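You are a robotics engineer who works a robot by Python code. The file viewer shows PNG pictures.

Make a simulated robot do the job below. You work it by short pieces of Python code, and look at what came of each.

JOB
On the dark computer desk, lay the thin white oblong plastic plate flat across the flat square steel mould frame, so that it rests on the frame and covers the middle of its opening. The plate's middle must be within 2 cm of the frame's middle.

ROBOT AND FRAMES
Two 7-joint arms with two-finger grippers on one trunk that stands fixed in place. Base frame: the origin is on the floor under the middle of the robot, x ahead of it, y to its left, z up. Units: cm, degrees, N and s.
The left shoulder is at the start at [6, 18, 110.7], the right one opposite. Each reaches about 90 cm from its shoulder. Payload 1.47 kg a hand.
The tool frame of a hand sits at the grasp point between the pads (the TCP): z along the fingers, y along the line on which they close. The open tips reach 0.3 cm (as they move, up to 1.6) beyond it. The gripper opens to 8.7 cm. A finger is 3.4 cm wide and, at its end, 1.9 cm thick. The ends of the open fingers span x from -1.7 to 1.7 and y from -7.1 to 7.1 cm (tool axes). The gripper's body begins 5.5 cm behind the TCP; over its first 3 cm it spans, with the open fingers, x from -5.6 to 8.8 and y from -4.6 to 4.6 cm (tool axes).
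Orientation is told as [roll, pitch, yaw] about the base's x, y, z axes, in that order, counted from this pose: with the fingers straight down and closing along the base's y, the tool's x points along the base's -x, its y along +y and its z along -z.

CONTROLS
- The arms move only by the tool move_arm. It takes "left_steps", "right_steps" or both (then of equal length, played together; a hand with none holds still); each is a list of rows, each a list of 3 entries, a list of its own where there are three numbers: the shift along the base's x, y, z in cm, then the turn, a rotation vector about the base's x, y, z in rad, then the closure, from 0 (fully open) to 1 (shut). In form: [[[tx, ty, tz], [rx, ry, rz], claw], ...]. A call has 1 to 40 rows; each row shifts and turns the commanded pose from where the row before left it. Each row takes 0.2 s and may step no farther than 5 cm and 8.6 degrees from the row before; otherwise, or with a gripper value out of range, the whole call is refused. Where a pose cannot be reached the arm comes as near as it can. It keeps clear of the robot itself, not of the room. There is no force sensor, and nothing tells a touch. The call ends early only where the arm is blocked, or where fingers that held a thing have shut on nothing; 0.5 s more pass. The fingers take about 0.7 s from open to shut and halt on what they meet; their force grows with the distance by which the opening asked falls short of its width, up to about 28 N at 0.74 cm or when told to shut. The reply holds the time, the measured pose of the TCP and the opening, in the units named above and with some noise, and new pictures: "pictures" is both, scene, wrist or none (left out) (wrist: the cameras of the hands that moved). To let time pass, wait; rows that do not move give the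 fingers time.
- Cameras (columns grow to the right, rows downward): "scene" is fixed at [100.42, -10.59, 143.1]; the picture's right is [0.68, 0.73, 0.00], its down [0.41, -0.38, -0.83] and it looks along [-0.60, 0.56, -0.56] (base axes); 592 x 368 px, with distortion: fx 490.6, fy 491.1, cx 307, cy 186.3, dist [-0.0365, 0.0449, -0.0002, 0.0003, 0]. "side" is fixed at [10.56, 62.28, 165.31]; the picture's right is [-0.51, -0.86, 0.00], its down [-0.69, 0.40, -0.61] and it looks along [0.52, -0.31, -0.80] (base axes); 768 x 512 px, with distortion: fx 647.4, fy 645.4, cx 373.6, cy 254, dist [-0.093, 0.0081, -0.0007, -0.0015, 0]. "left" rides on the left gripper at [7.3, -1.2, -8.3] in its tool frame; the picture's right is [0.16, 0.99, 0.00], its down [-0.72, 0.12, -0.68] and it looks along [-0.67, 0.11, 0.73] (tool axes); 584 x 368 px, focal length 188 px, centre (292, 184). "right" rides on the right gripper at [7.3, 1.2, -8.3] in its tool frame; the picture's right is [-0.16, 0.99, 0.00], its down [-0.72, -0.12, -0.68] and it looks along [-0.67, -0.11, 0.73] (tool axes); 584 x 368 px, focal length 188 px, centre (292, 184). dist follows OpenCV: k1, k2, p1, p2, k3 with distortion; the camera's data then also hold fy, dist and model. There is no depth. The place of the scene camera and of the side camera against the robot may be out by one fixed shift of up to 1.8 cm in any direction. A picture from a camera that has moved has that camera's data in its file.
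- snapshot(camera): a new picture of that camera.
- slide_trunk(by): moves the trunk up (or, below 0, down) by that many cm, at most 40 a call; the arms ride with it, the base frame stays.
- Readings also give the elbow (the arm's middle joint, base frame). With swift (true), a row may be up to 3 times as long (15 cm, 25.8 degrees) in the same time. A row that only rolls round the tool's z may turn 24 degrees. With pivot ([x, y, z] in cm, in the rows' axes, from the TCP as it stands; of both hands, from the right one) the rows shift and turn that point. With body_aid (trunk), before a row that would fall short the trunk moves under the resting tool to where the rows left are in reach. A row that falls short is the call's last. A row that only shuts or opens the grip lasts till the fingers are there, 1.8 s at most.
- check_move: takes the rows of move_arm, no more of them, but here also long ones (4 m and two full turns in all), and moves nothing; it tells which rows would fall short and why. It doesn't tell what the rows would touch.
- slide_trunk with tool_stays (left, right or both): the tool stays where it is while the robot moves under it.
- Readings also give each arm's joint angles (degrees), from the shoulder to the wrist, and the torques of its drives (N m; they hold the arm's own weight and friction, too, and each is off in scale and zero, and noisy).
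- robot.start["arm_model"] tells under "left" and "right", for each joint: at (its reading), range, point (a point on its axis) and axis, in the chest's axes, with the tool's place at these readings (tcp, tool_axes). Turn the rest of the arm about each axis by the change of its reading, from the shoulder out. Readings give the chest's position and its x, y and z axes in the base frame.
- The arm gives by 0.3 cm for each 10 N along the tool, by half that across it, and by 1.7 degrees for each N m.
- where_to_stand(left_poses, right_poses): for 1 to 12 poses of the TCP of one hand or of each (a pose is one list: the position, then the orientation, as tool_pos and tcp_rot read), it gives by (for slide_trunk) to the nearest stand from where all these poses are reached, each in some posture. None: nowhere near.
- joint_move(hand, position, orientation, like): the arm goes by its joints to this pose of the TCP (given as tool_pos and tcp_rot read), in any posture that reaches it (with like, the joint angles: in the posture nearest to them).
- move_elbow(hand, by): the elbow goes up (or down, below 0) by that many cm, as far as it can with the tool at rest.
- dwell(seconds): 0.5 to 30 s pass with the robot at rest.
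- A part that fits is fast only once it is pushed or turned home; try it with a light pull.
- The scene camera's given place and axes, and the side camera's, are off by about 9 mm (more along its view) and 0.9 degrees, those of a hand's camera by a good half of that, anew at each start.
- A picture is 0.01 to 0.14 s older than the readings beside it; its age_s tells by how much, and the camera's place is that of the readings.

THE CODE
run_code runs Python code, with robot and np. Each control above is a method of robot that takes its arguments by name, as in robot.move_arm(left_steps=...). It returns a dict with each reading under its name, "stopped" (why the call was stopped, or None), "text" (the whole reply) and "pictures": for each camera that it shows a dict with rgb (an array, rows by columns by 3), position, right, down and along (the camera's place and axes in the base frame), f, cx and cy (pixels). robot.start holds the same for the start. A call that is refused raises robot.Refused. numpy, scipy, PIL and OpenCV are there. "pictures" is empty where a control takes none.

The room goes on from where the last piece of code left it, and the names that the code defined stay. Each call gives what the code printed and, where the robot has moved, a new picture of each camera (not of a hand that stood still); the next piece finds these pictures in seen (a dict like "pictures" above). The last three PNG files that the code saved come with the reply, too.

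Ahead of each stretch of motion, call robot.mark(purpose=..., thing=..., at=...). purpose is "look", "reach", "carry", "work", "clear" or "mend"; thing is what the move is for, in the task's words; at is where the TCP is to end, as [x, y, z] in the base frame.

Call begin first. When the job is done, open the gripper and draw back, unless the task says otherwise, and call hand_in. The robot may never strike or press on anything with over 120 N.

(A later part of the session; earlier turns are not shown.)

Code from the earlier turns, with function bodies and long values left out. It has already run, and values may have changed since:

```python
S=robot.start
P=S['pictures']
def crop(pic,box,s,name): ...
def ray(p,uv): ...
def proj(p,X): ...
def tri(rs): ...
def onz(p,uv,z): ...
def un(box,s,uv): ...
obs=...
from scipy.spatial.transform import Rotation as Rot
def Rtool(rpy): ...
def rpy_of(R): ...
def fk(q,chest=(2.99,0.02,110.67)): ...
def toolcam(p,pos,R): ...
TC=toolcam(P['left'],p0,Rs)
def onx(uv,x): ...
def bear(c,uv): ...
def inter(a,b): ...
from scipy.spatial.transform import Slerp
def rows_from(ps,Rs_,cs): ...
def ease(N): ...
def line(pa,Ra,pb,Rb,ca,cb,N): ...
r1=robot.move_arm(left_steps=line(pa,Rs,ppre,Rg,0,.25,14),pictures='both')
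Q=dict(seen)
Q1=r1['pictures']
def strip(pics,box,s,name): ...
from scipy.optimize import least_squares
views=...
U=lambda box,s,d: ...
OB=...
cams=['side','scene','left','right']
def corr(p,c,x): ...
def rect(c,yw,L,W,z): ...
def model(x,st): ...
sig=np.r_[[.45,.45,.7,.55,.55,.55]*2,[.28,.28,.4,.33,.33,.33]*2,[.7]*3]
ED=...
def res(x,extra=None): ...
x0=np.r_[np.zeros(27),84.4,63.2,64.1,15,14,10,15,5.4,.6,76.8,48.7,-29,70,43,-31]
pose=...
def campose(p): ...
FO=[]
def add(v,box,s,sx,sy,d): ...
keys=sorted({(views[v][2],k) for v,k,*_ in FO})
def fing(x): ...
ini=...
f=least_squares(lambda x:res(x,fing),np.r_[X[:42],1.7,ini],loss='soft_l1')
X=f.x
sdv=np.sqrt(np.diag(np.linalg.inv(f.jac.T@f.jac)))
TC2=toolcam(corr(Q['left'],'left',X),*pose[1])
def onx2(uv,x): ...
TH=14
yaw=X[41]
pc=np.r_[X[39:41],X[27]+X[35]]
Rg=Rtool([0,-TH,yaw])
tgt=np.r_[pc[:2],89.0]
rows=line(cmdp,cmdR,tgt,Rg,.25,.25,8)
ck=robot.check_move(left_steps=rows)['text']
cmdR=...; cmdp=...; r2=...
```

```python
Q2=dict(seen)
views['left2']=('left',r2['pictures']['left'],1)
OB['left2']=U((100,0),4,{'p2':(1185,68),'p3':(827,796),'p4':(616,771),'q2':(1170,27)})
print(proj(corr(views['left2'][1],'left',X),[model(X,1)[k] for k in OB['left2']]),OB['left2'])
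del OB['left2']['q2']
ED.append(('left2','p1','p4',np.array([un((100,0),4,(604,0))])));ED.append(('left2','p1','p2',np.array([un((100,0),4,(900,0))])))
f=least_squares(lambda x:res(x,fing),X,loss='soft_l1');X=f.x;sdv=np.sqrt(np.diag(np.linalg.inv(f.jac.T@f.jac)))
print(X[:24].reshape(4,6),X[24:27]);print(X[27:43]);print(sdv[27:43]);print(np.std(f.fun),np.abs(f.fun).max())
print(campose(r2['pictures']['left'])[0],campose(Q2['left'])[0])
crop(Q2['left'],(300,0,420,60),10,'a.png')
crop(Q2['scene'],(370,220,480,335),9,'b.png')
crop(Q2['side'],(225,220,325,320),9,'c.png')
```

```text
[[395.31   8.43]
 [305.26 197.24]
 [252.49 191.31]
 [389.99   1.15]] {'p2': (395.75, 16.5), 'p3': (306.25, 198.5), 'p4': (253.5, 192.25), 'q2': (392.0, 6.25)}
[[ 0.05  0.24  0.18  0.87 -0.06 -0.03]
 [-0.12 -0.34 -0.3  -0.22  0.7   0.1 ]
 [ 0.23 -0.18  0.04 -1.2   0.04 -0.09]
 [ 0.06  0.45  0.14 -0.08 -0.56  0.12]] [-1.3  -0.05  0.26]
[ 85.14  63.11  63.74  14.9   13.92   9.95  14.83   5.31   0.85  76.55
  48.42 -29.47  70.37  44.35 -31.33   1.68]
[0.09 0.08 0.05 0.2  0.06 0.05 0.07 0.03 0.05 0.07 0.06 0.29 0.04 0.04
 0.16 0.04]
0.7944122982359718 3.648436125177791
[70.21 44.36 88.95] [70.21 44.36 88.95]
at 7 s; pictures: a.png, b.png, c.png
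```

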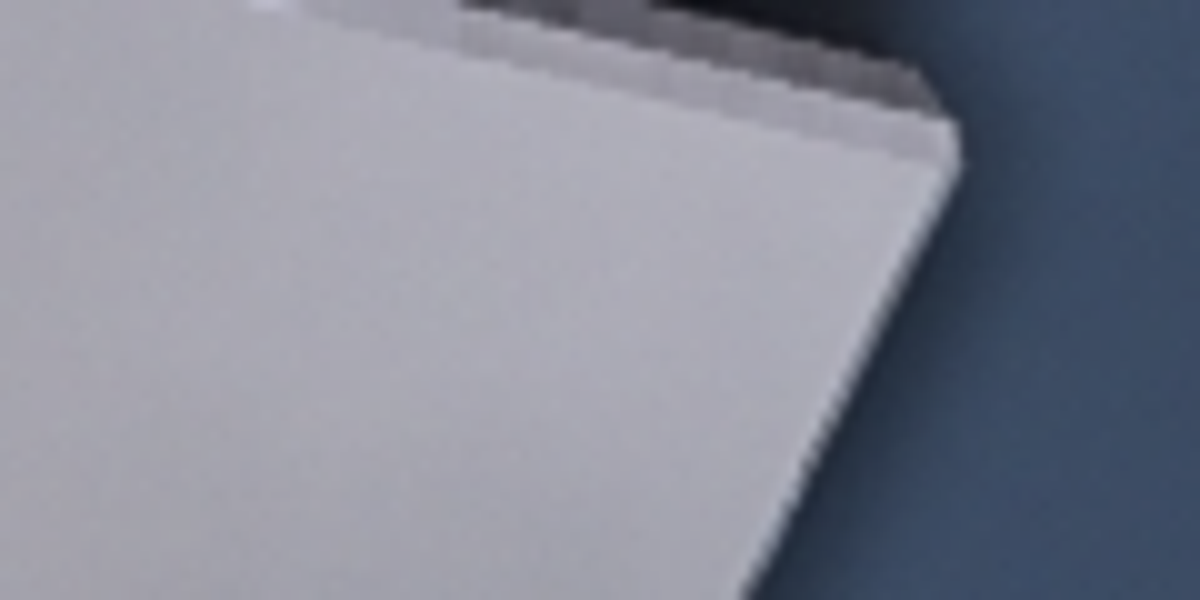

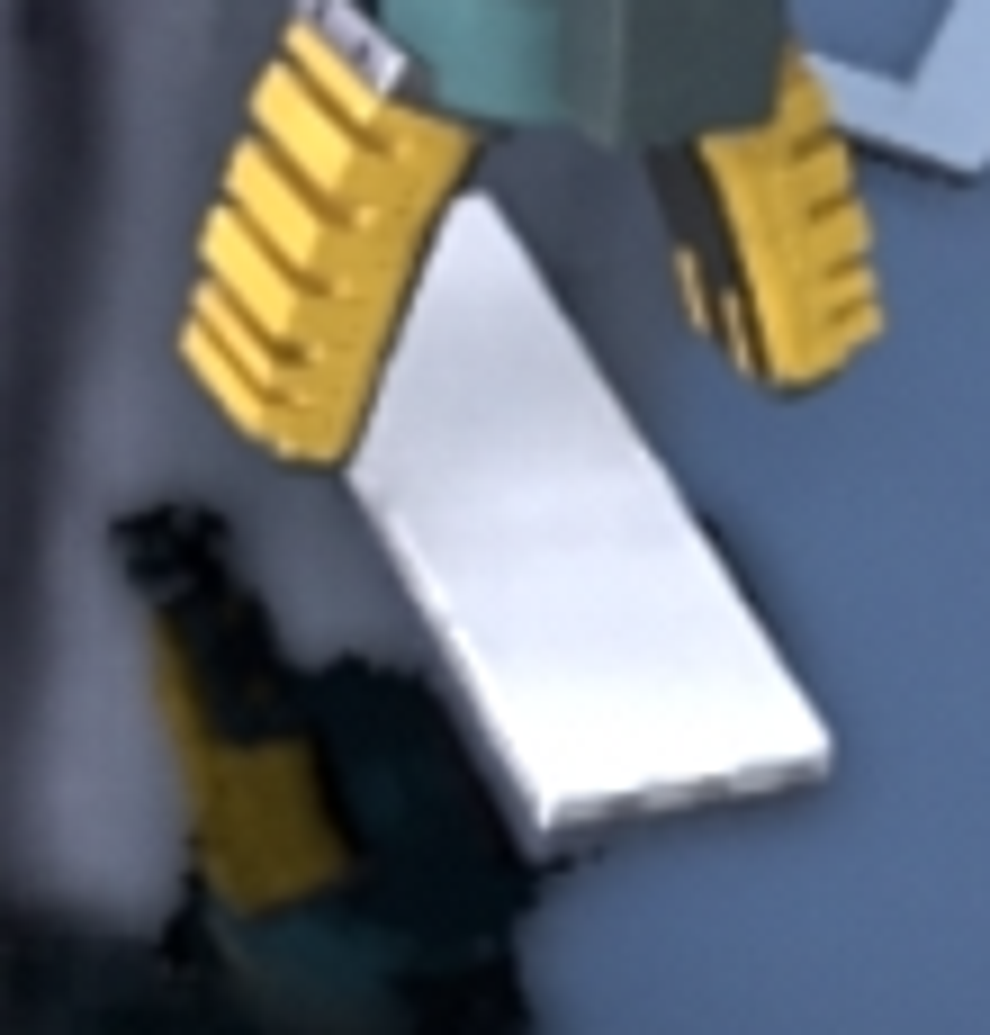

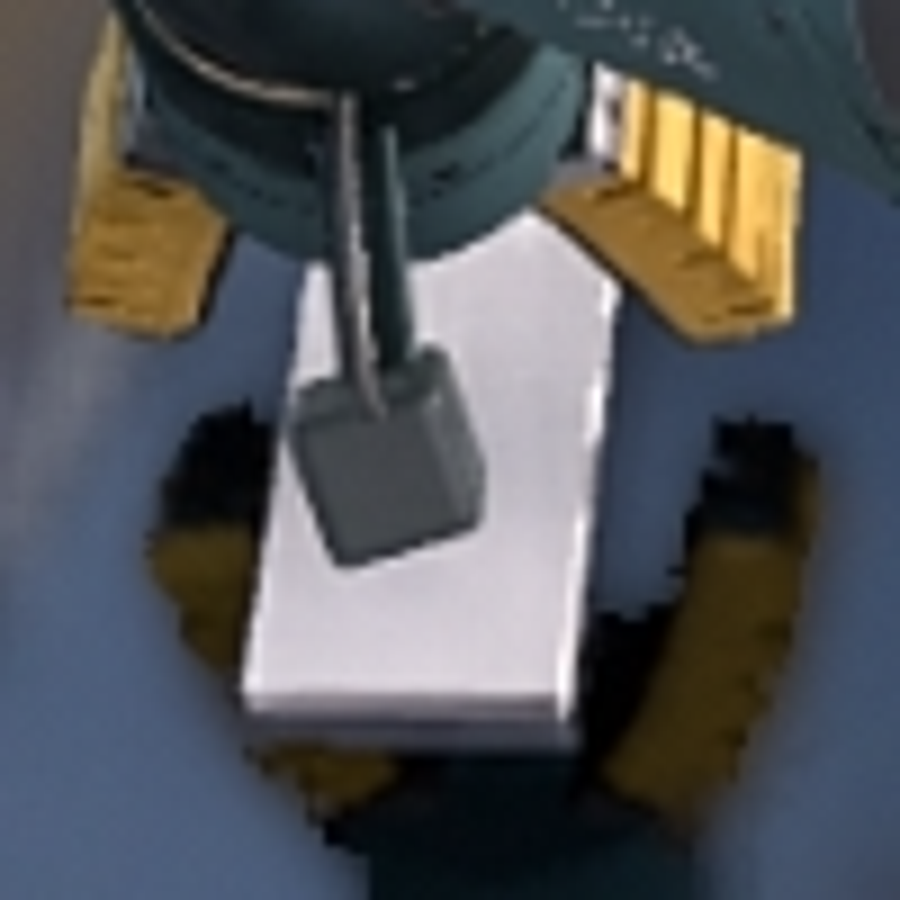

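```python
p2=corr(Q2['left'],'left',X);pose[2]=campose(Q2['left']);TC2=toolcam(p2,*pose[2])
for a,b in (((445,561),(535,328)),((476,583),(560,340)),((357,570),(470,312))):
    Ft=onx2(un((100,0),4,a),1.7);Fw=pose[2][0]+pose[2][1]@Ft
    Xm,e=tri([(Fw,np.array([0,0,1.])),ray(p2,un((100,0),4,b))]);print(Ft,Fw,(Xm[2]+Fw[2])/2,e)
# tip outline from the mirror image
for b in ((520,345),(548,458),(565,385)):
    o,v=ray(p2,un((100,0),4,b));o=o.copy();o[2]=2*85.2-o[2];v=v*[1,1,-1]
    o=pose[2][1].T@(o-pose[2][0]);v=pose[2][1].T@v
    print([o+v*(x-o[0])/v[0] for x in (1.5,-1.2,-1.7)])
```

```text
[ 1.7  -4.42  0.54] [66.64 41.34 88.01] 85.24812085418912 [0.03, 0.03]
[ 1.7  -3.92  0.13] [66.82 41.83 88.4 ] 85.63525658254659 [0.02, 0.02]
[ 1.7  -5.35  0.07] [66.07 40.6  88.47] 85.53397895394306 [0.03, 0.03]
[array([ 1.5 , -4.62,  0.85]), array([-1.2 , -5.52, -1.65]), array([-1.7 , -5.69, -2.12])]
[array([ 1.5 , -3.8 ,  3.03]), array([-1.2 , -4.49,  1.06]), array([-1.7 , -4.61,  0.7 ])]
[array([ 1.5 , -3.76,  1.53]), array([-1.2 , -4.44, -0.81]), array([-1.7 , -4.56, -1.24])]
at 7 s; pictures: none, as the robot has not moved
```

```python
tgt=cmdp+[0.35,-0.1,-1.95]
Rg=Rtool([0,-TH,-31.3])
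rows=line(cmdp,cmdR,tgt,Rg,.25,.25,4)+[[[0,0,0],[0,0,0],1.0]]
robot.mark(purpose="reach",thing="white plastic plate",at=[float(x) for x in tgt])
r3=robot.move_arm(left_steps=rows,pictures='wrist');print(r3['text']);cmdp=tgt.copy();cmdR=Rg.copy()
crop(r3['pictures']['left'],(100,0,480,300),4,'a.png')
```

```text
clock: 9.7
left_tool_pos: [70.33, 44.13, 87.5]
left_tcp_rot: [0.2, -14.0, -31.3]
left_gripper_width: 0.03
left_joint angles: [24.5, 56.0, 2.9, 49.1, -10.7, 59.0, -52.4]
left_joint torques: [-6.92, -22.39, 2.33, -7.14, 0.12, -0.23, 0.08]
left_elbow: [35.55, 36.45, 115.46]
right_tool_pos: [46.29, 4.94, 106.71]
right_tcp_rot: [0.2, -0.1, -0.1]
right_gripper_width: 8.71
right_joint angles: [-32.7, 28.6, 4.4, 98.7, -19.7, 66.5, 46.8]
right_joint torques: [-4.49, -16.14, 2.77, -6.21, 0.15, 0.19, 0.17]
right_elbow: [23.31, -17.74, 135.99]
left joints allow a turn about the tool's z of: [130.0, -250.0]
trunk travel left (down, up): [-3.7, 19.3]
chest position: [3.02, -0.01, 103.9]
chest axes: [[1.0, 0.0, 0.0], [0.0, 1.0, 0.0], [0.0, 0.0, 1.0]]
stopped in row 5 (left hand): the held thing left the tool; the commanded pose is now the measured one
at 10 s; pictures: scene, left, side, a.png
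```

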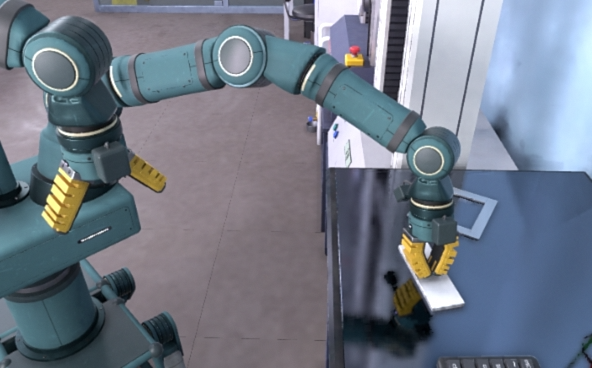

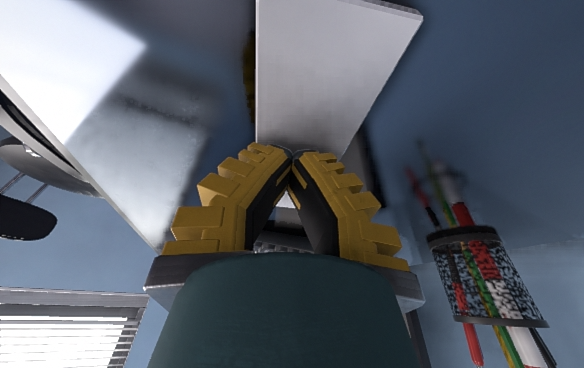

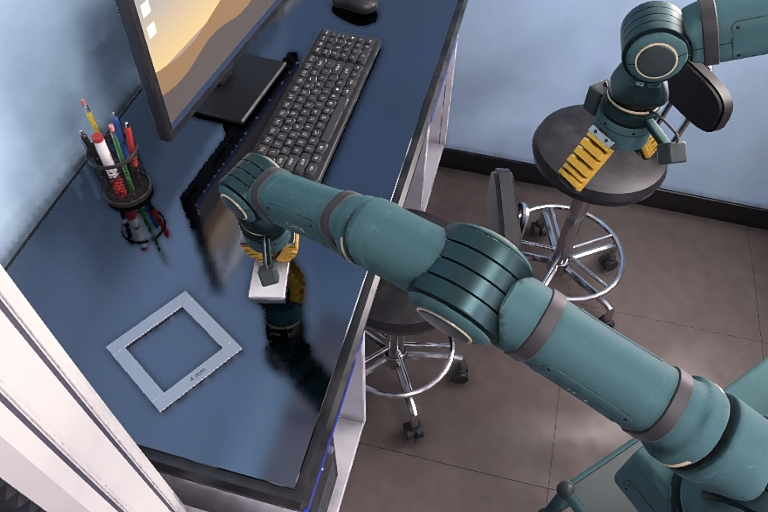

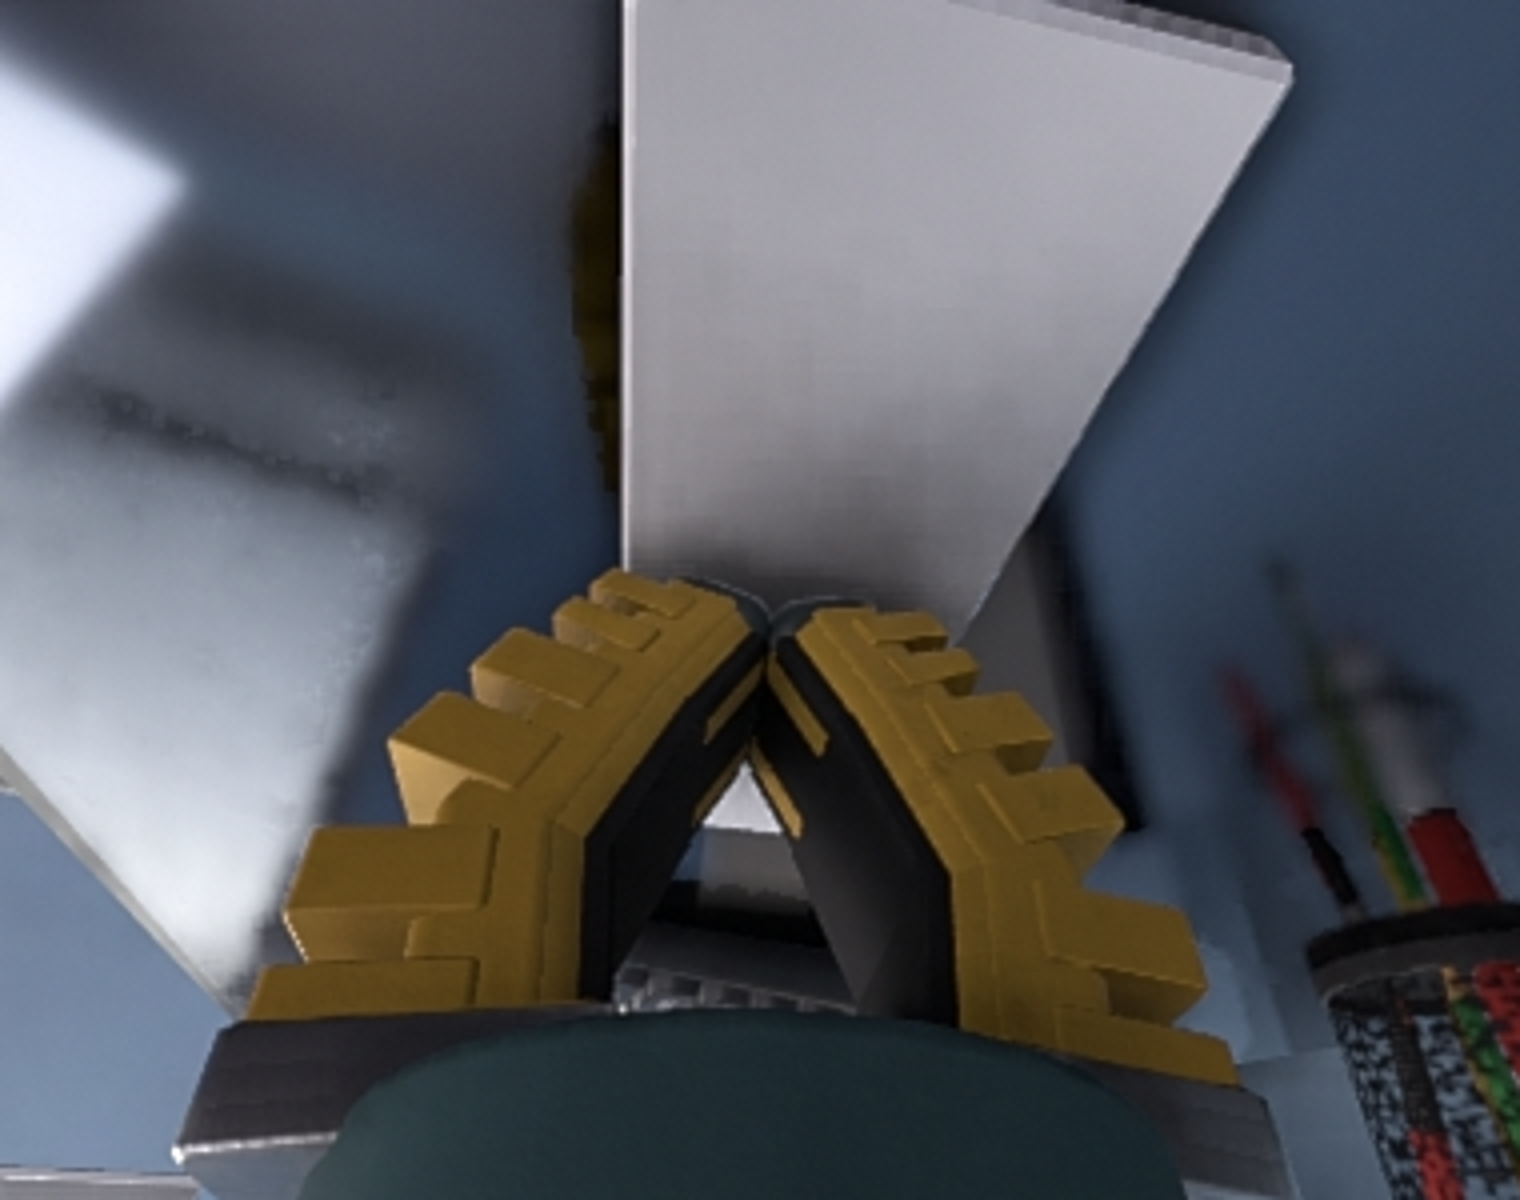

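```python
Q3=dict(seen)
p3=corr(Q3['left'],'left',X);pose[3]=campose(Q3['left']);TC2=toolcam(p3,*pose[3]);print(pose[3][0],rpy_of(pose[3][1]))
def sym(box,s,a,b,x=1.68):
    A=onx2(un(box,s,a),x);B=onx2(un(box,s,b),x);return np.array([(B[1]-A[1])/2,(A[2]+B[2])/2])
cl={6:sym((100,0),4,(618,568),(930,613)),5:sym((100,0),4,(577,598),(965,650)),4:sym((100,0),4,(517,629),(1018,693)),3:sym((100,0),4,(445,692),(1085,766)),2:sym((100,0),4,(315,828),(1186,911)),1:sym((100,0),4,(264,966),(1229,1040))}
print(cl)
K={k:v for k,v in zip(keys,X[43:].reshape(-1,2))}
for nm,d in (('open',{k:K[(0,k)] for k in (1,2,3,6)}),('6.69',{k:K[(1,k)] for k in (1,2,3,6)}),('closed',cl)):
    a=d[6]-d[3];b=d[2]-d[1];print(nm,np.degrees(np.arctan2(*a)),np.linalg.norm(a),np.degrees(np.arctan2(*b)),np.linalg.norm(b))
print('pad corner',sym((100,0),4,(762,640),(778,643)),'knee',sym((100,0),4,(608,848),(925,875)),'yellow tip',sym((100,0),4,(733,600),(815,612)),'dark',sym((100,0),4,(735,587),(815,598)),sym((100,0),4,(735,587),(815,598),1.2))
for z in (85.8,86.0,86.2):
    a=onz(p3,un((100,0),4,(1294,78)),z);b=onz(p3,un((100,0),4,(960,640)),z);c=onz(p3,un((100,0),4,(621,0)),z);d=onz(p3,un((100,0),4,(621,565)),z)
    e=(b-a)/np.linalg.norm(b-a);print(z,a,np.degrees(np.arctan2(e[1],e[0])),np.cross(c-a,e)[2],np.cross(d-a,e)[2],(onz(p3,un((100,0),4,(740,828)),z)-a)@e)
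crop(Q3['left'],(230,125,350,215),12,'a.png')
crop(Q3['scene'],(370,220,480,335),9,'b.png')
rr=robot.snapshot(camera='right')['pictures']['right'];crop(rr,(464,100,584,230),8,'c.png')
```

```text
[70.41 44.3  87.71] [  0.3  -14.11 -31.43]
{6: array([2.25, 0.95]), 5: array([2.64, 0.13]), 4: array([ 3.21, -0.68]), 3: array([ 3.71, -1.94]), 2: array([ 4.21, -3.91]), 1: array([ 4.04, -5.25])}
open 34.78626080885744 3.014117586643978 36.45101618911537 1.3589710872933345
6.69 14.826077989063537 3.2845601786379555 27.747415389821718 1.3868129869252934
closed -26.89102474251075 3.2373018837115546 7.358282950822556 1.3535426542511828
pad corner [ 0.11 -0.26] knee [ 1.55 -3.8 ] yellow tip [0.58 0.56] dark [0.57 0.9 ] [0.62 1.65]
85.8 [65.66 51.05 85.8 ] -31.702821243305305 5.482943834802733 5.518561551852618 15.392388389186186
86.0 [65.57 50.98 86.  ] -31.702821243305358 5.346231737052318 5.380961359501615 15.008593521050255
86.2 [65.47 50.91 86.2 ] -31.702821243305358 5.209519639301896 5.243361167150614 14.624798652914313
at 10 s; pictures: a.png, b.png, c.png
```

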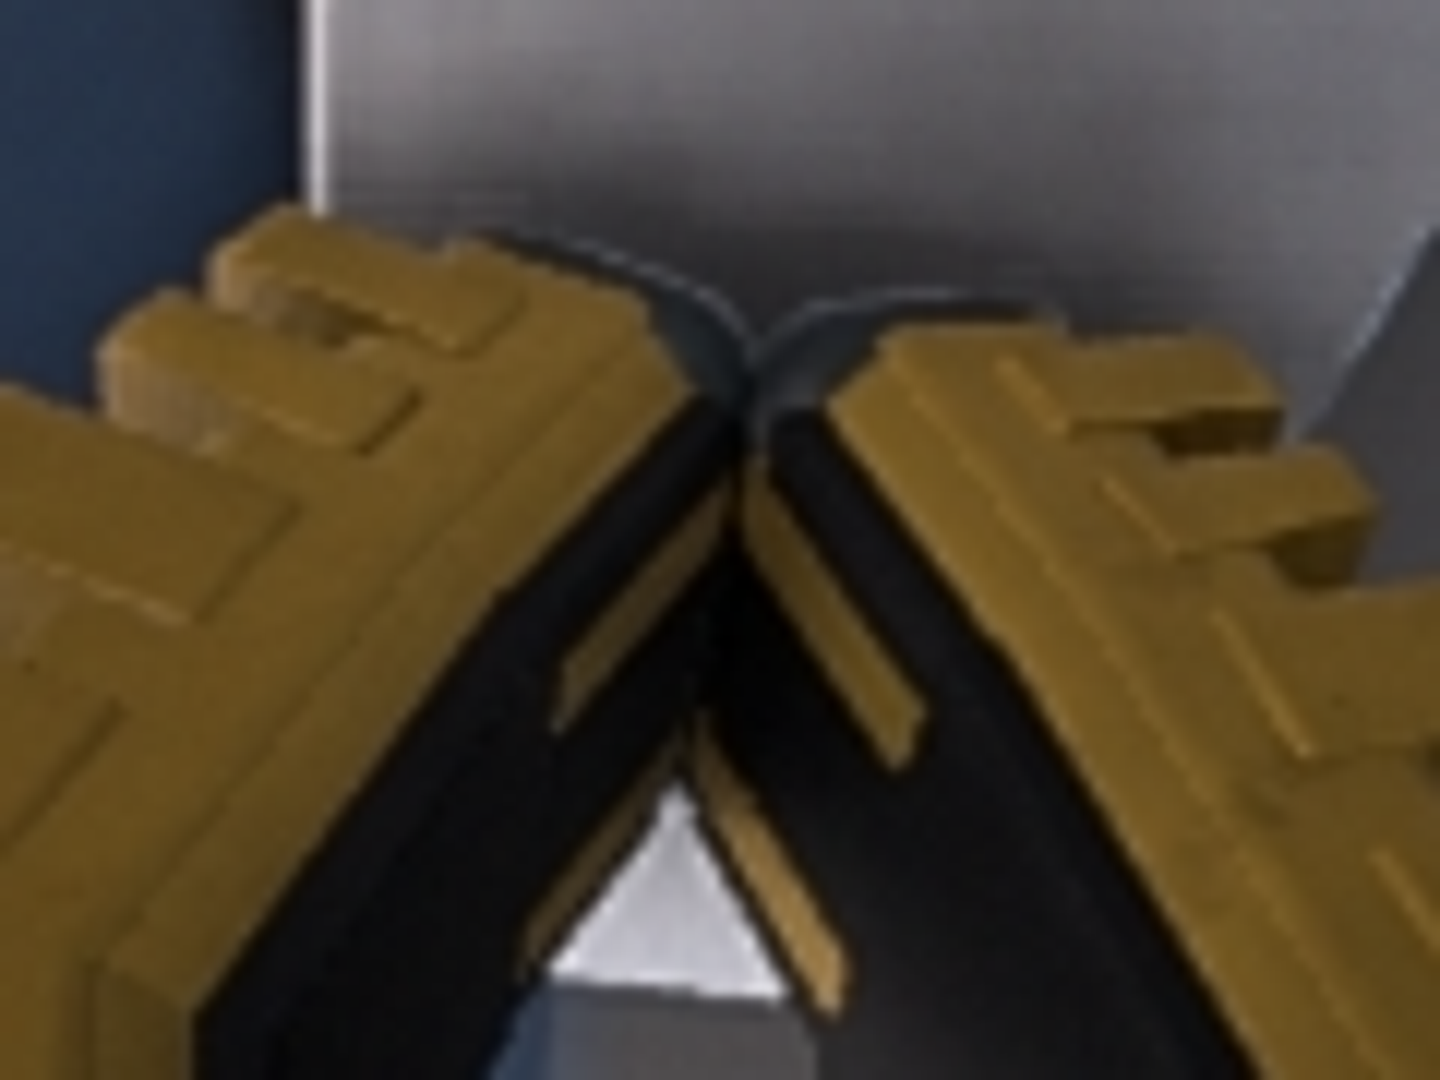

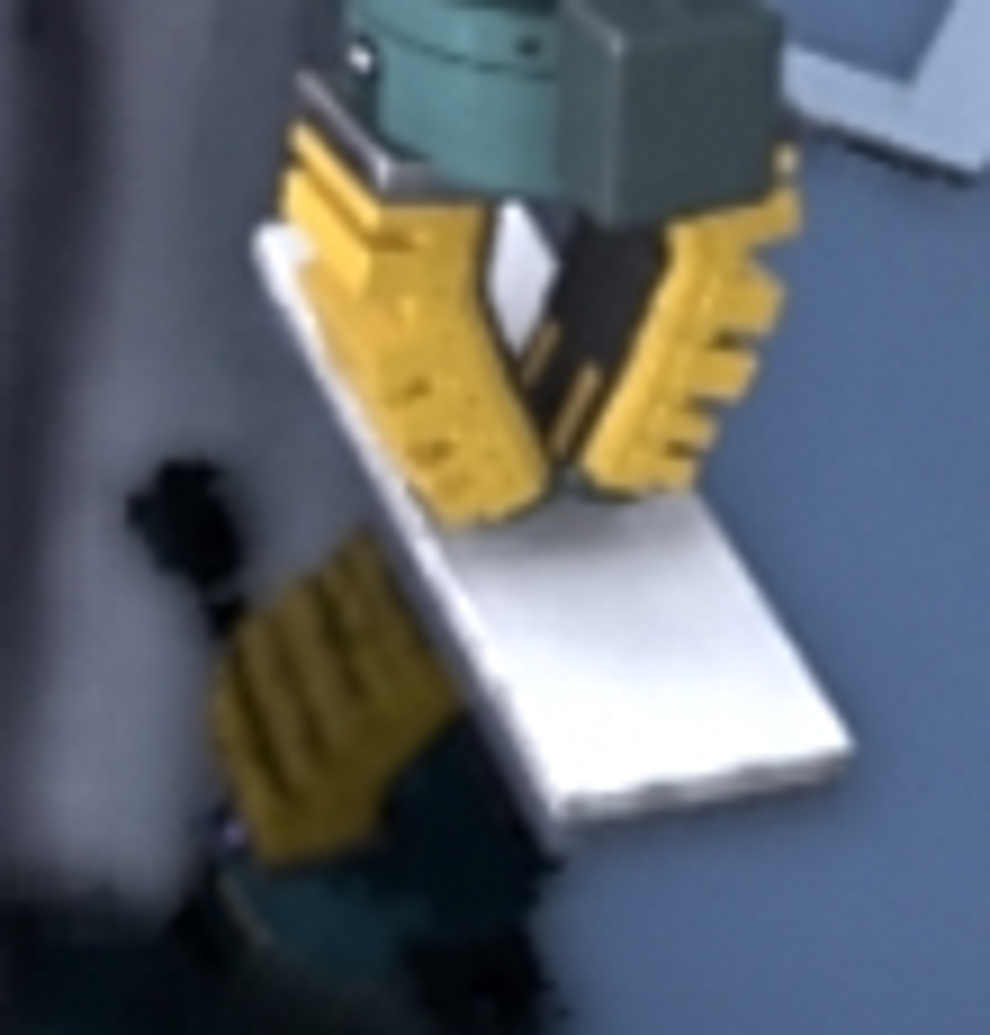

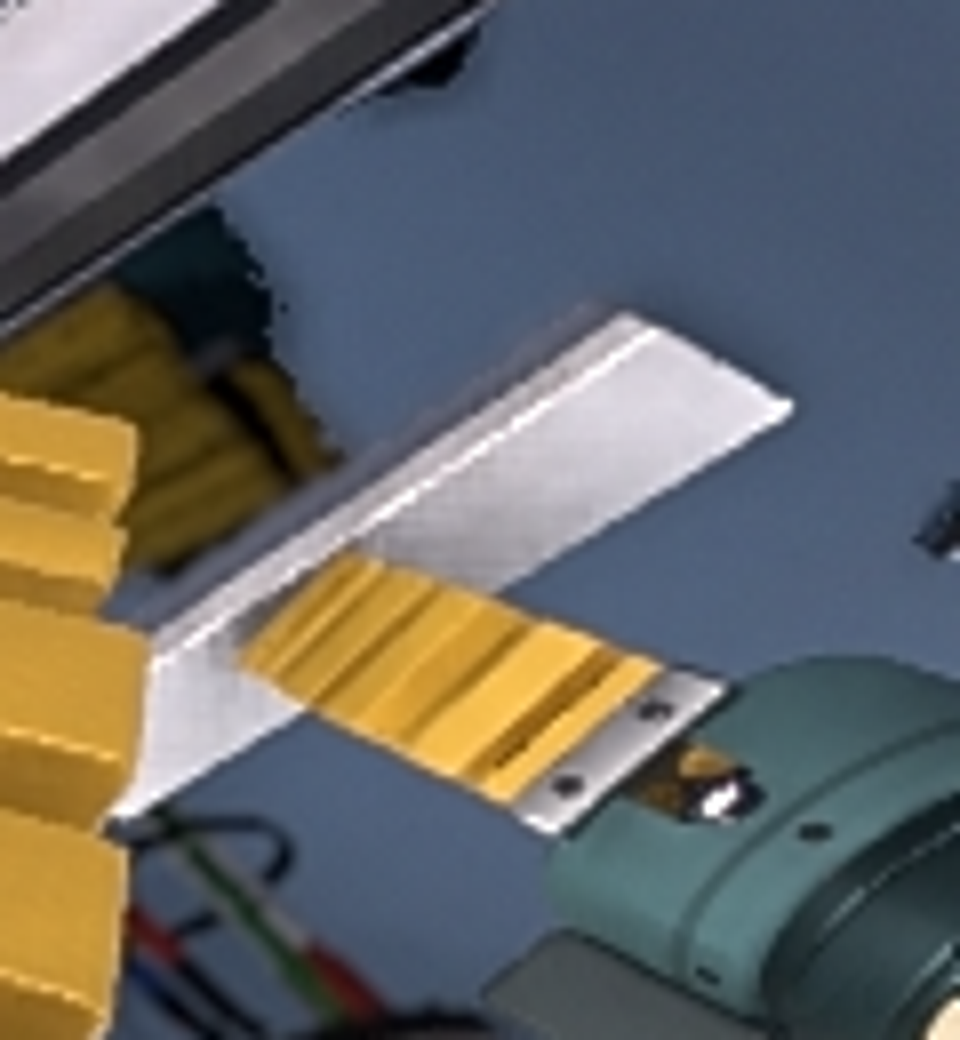

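```python
def cropg(pic,box,s,name,g=.5):
    a=(255*(pic['rgb']/255.)**g).astype(np.uint8);crop({'rgb':a},box,s,name)
cropg(Q2['left'],(180,50,270,160),10,'a.png',.45)
cropg(Q['scene'],(420,225,510,255),14,'b.png',.7)
cropg(Q['right'],(525,165,584,215),16,'c.png',.8)
```

```text
at 10 s; pictures: a.png, b.png, c.png
```

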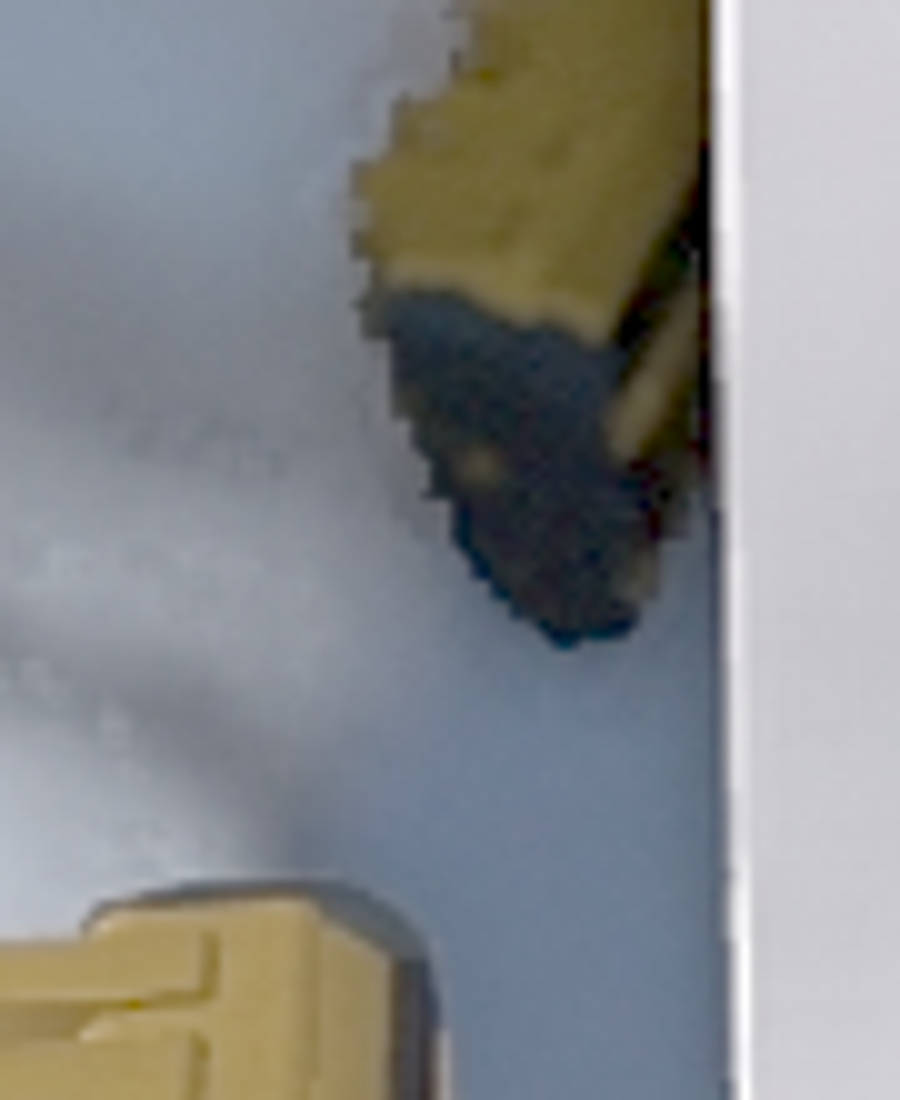

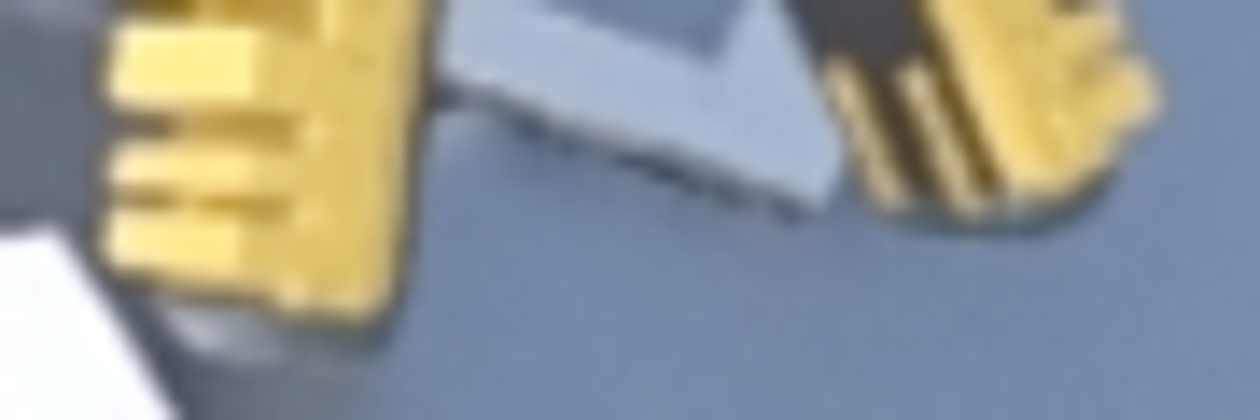

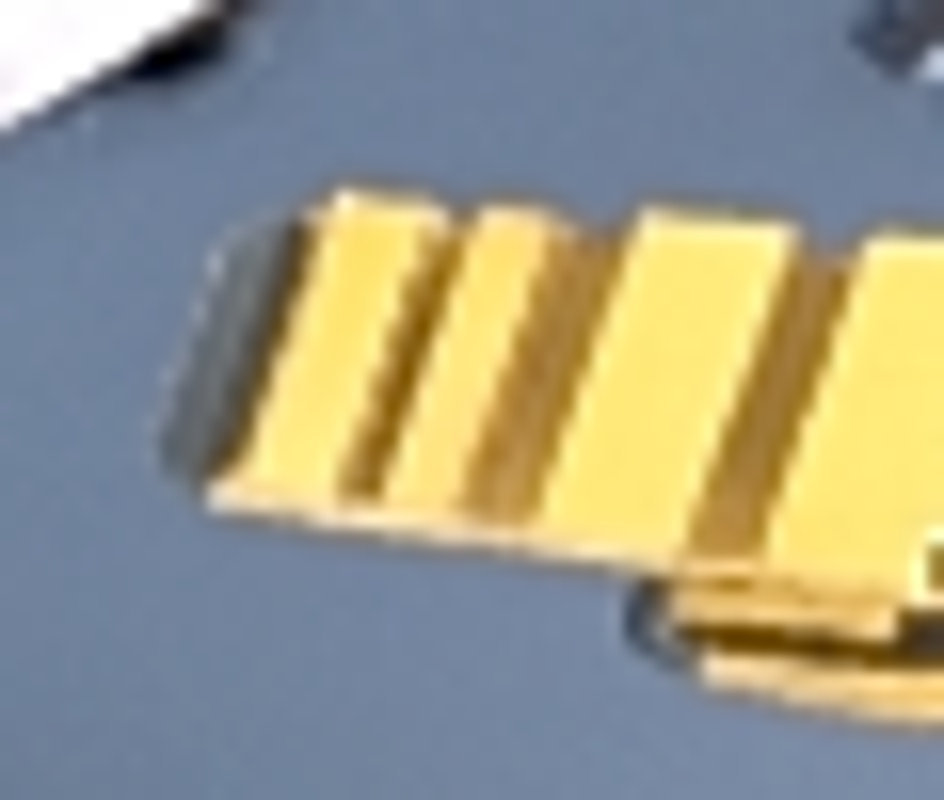

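```python
cmdp=np.array([70.41,44.3,87.6]);cmdR=Rtool([0.2,-14.05,-31.35])
yaw=-31.7;TH=24;u=np.array([np.cos(np.radians(yaw)),np.sin(np.radians(yaw)),0])
Rg=Rtool([0,-TH,yaw]);tgt=np.array([71.3,44.29,86.85])
robot.mark(purpose="mend",thing="white plastic plate",at=[float(x) for x in tgt])
sl=Slerp([0,1],Rot.from_matrix([cmdR,Rg]))
ss=np.array([0,.05,.3,.6,.85,1,1,1,1]);zs=[87.6,88.2,88.5,88.6,88.5,88.2,87.6,87.1,86.85]
ps=[np.r_[(cmdp+(tgt-cmdp)*s)[:2],z] for s,z in zip(ss,zs)]
r4=robot.move_arm(left_steps=rows_from(ps,sl(ss).as_matrix(),[1]+[.25]*8),pictures='wrist');print(r4['text']);cmdp=tgt.copy();cmdR=Rg.copy()
cropg(r4['pictures']['left'],(130,0,480,260),4,'a.png',.7)
```

```text
clock: 11.6
left_tool_pos: [71.28, 44.16, 86.82]
left_tcp_rot: [-0.1, -24.1, -31.7]
left_gripper_width: 6.61
left_joint angles: [29.6, 55.3, 8.9, 52.9, -5.6, 51.0, -58.5]
left_joint torques: [-7.11, -23.48, 3.01, -8.01, 0.23, -0.41, 0.17]
left_elbow: [33.75, 38.67, 115.02]
right_tool_pos: [46.3, 4.93, 106.7]
right_tcp_rot: [0.2, -0.1, -0.1]
right_gripper_width: 8.71
right_joint angles: [-32.7, 28.6, 4.4, 98.7, -19.8, 66.5, 46.9]
right_joint torques: [-4.54, -16.39, 2.78, -6.09, 0.17, 0.1, 0.14]
right_elbow: [23.31, -17.74, 135.99]
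left joints allow a turn about the tool's z of: [130.0, -250.0]
trunk travel left (down, up): [-3.7, 19.3]
chest position: [3.03, -0.02, 103.91]
chest axes: [[1.0, 0.0, -0.0002], [0.0, 1.0, 0.0001], [0.0002, -0.0001, 1.0]]
at 12 s; pictures: scene, left, side, a.png
```

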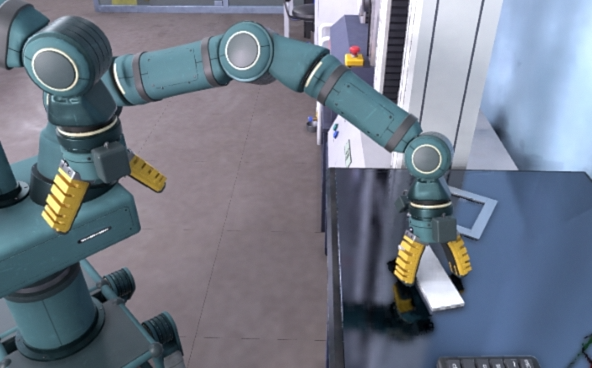

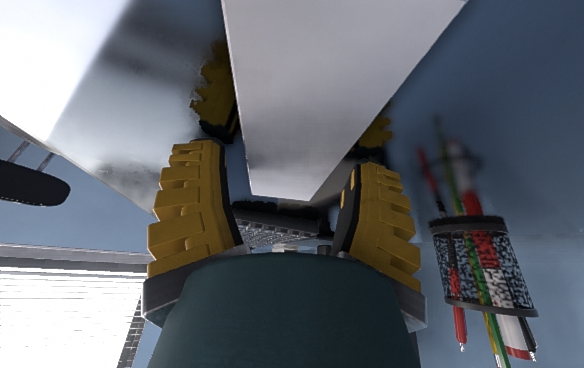

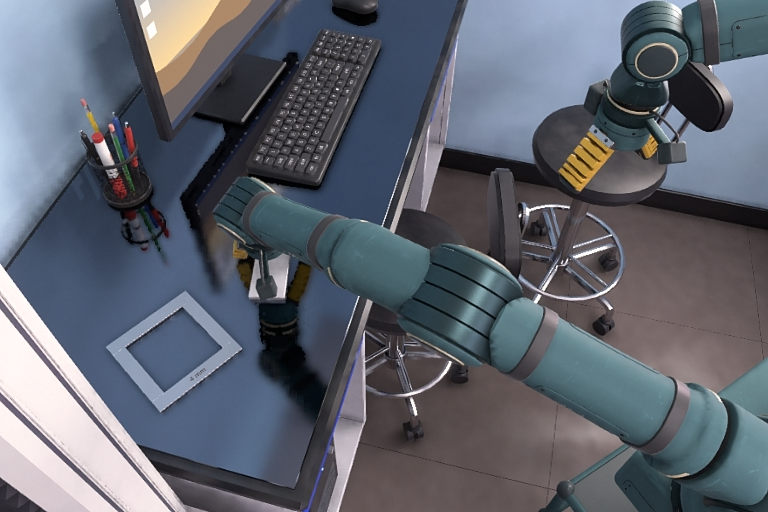

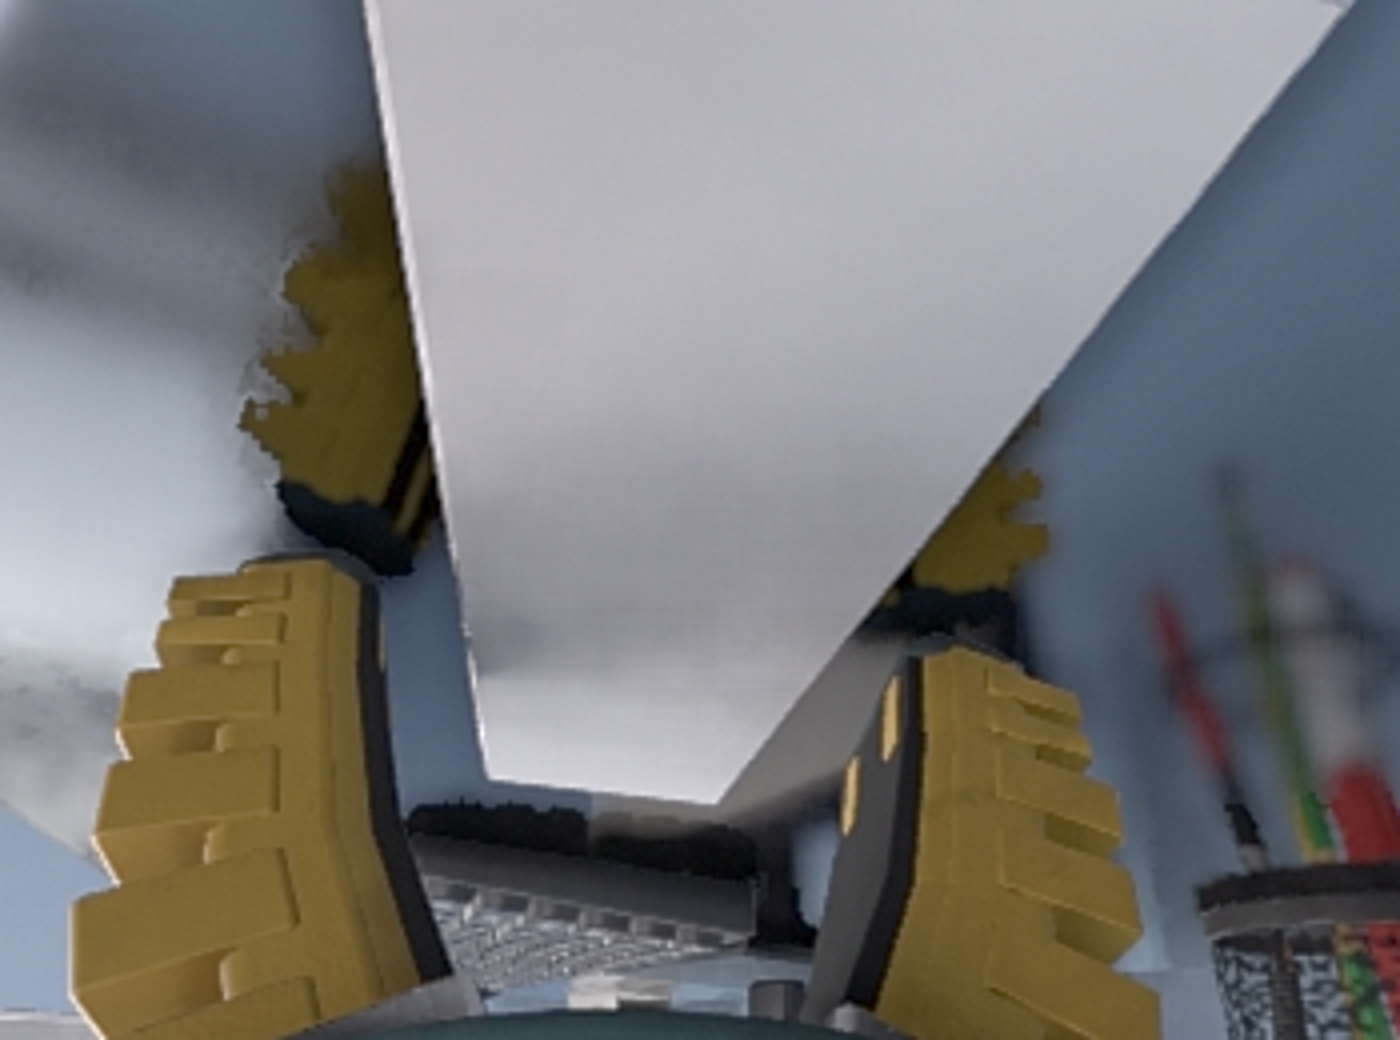

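```python
p4=corr(seen['left'],'left',X);pose[4]=campose(seen['left'])
c4=(onz(p4,un((130,0),4,(1353,5)),86.0)+onz(p4,un((130,0),4,(487,777)),86.0))/2
v=np.array([-u[1],u[0],0]);off=(c4-pose[4][0]);print(pose[4][0],c4,off@u,off@v)
d=np.clip(off@v,-.3,.3)*v+[0,0,-.12]
robot.mark(purpose="reach",thing="white plastic plate",at=[float(x) for x in cmdp+d])
r5=robot.move_arm(left_steps=[[[float(x) for x in d],[0,0,0],.35],[[0,0,0],[0,0,0],.46]],pictures='wrist');print(r5['text']);cmdp=cmdp+d
cropg(r5['pictures']['left'],(130,0,480,260),4,'a.png',.7)
```

```text
[71.43 44.13 86.91] [70.45 44.71 86.  ] -1.1418533856148476 -0.01943608721619085
clock: 12.7
left_tool_pos: [71.28, 44.16, 86.94]
left_tcp_rot: [0.2, -24.1, -31.8]
left_gripper_width: 5.02
left_joint angles: [29.6, 55.3, 8.9, 53.0, -5.6, 50.8, -58.6]
left_joint torques: [-7.79, -20.87, 3.11, -5.49, 0.31, -0.1, 0.16]
left_elbow: [33.75, 38.67, 115.02]
right_tool_pos: [46.27, 4.94, 106.72]
right_tcp_rot: [0.2, -0.1, -0.1]
right_gripper_width: 8.71
right_joint angles: [-32.7, 28.6, 4.4, 98.7, -19.8, 66.5, 46.9]
right_joint torques: [-4.55, -16.33, 3.11, -6.07, 0.07, 0.14, 0.12]
right_elbow: [23.31, -17.74, 135.99]
left joints allow a turn about the tool's z of: [130.0, -250.0]
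trunk travel left (down, up): [-3.7, 19.3]
chest position: [3.0, -0.01, 103.91]
chest axes: [[1.0, 0.0, 0.0003], [0.0, 1.0, 0.0], [-0.0003, 0.0, 1.0]]
at 13 s; pictures: scene, left, side, a.png
```

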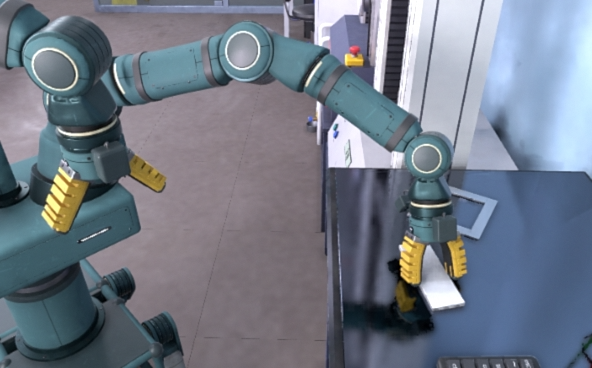

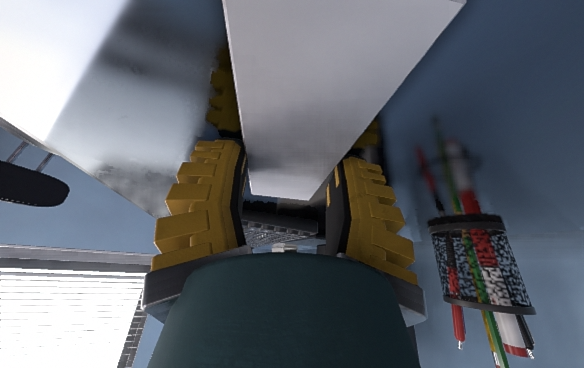

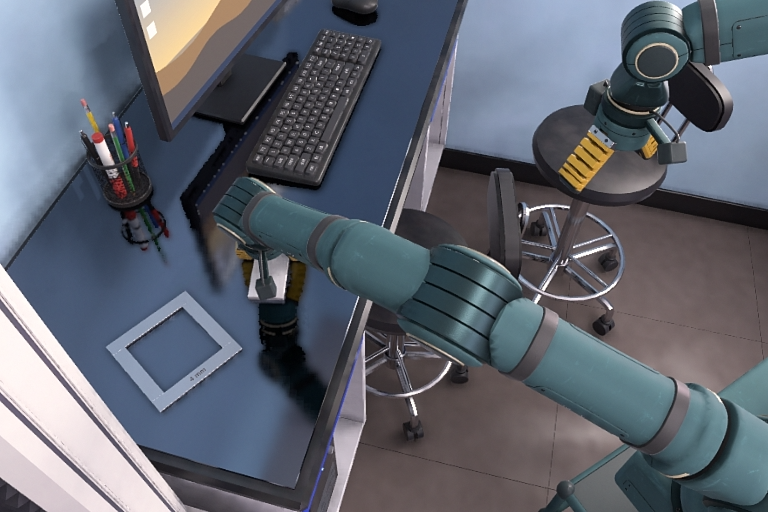

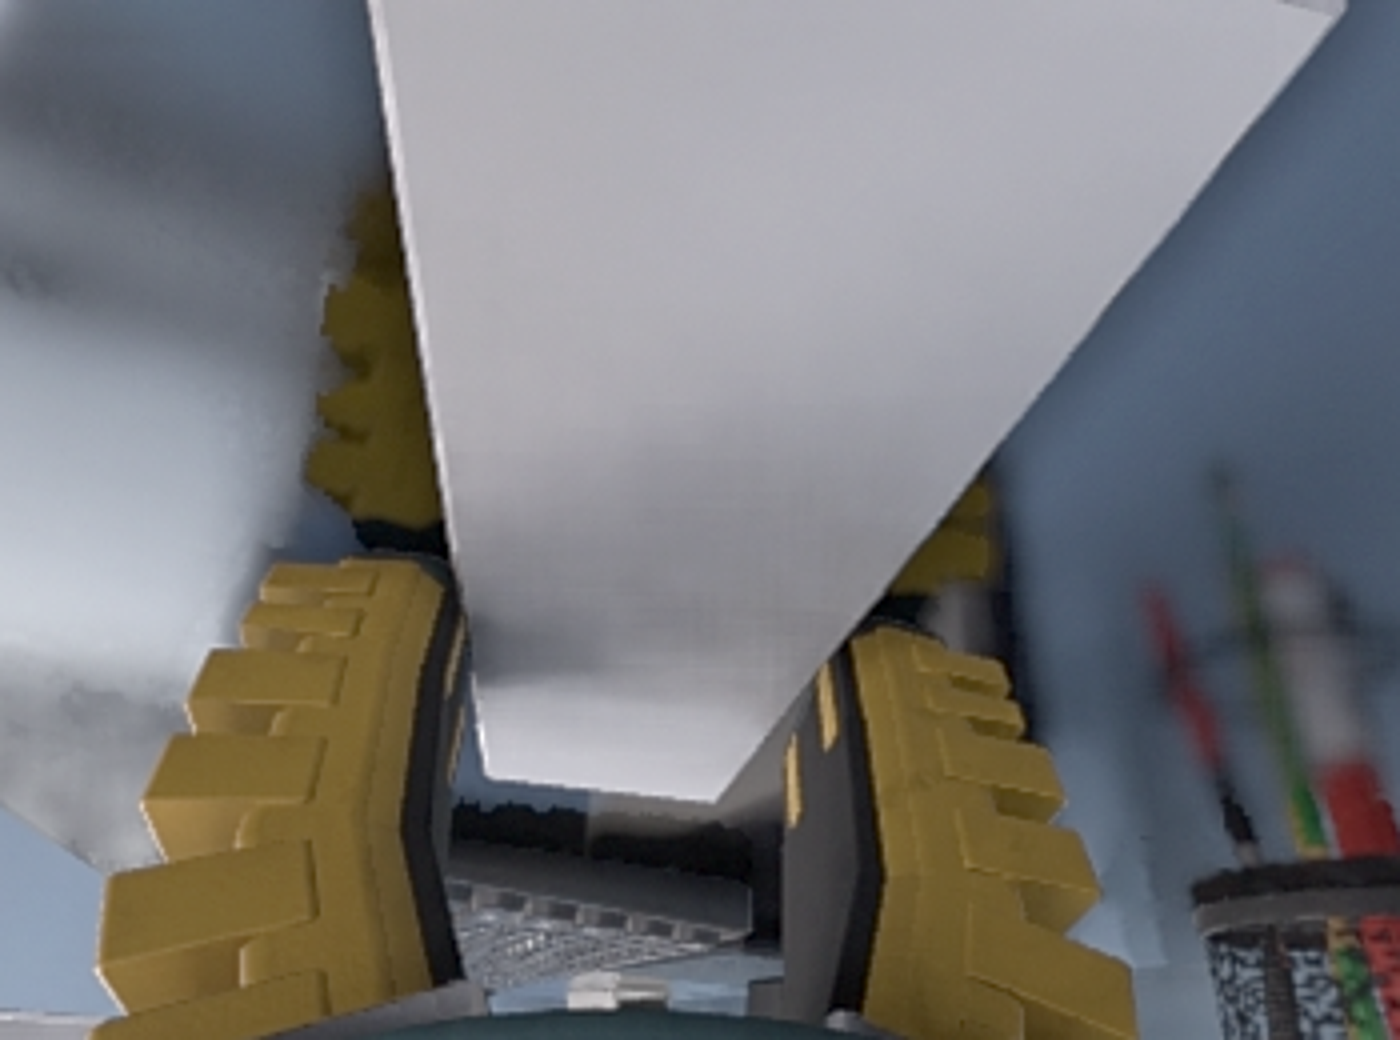

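```python
G0=seen['left']
tgt=cmdp+[0,0,2.7]
robot.mark(purpose="carry",thing="white plastic plate",at=[64.1,64.1,87.35])
r6=robot.move_arm(left_steps=line(cmdp,cmdR,tgt,cmdR,.46,.46,4),pictures='wrist');print(r6['text']);cmdp=tgt.copy()
cropg(r6['pictures']['left'],(130,0,480,260),4,'a.png',.7)
```

```text
clock: 13.8
left_tool_pos: [71.18, 44.18, 89.33]
left_tcp_rot: [0.2, -24.1, -31.8]
left_gripper_width: 4.95
left_joint angles: [28.9, 53.1, 8.8, 53.1, -5.6, 52.7, -57.8]
left_joint torques: [-6.95, -23.0, 3.46, -7.45, 0.35, -0.23, 0.13]
left_elbow: [33.86, 38.45, 116.12]
right_tool_pos: [46.29, 4.94, 106.72]
right_tcp_rot: [0.2, -0.1, -0.1]
right_gripper_width: 8.71
right_joint angles: [-32.7, 28.6, 4.4, 98.7, -19.7, 66.5, 46.9]
right_joint torques: [-4.82, -16.36, 2.43, -5.93, 0.2, 0.07, 0.1]
right_elbow: [23.31, -17.74, 135.99]
left joints allow a turn about the tool's z of: [130.0, -250.0]
trunk travel left (down, up): [-3.7, 19.3]
chest position: [3.02, -0.01, 103.91]
chest axes: [[1.0, 0.0, 0.0001], [0.0, 1.0, 0.0], [-0.0001, 0.0, 1.0]]
at 14 s; pictures: scene, left, side, a.png
```

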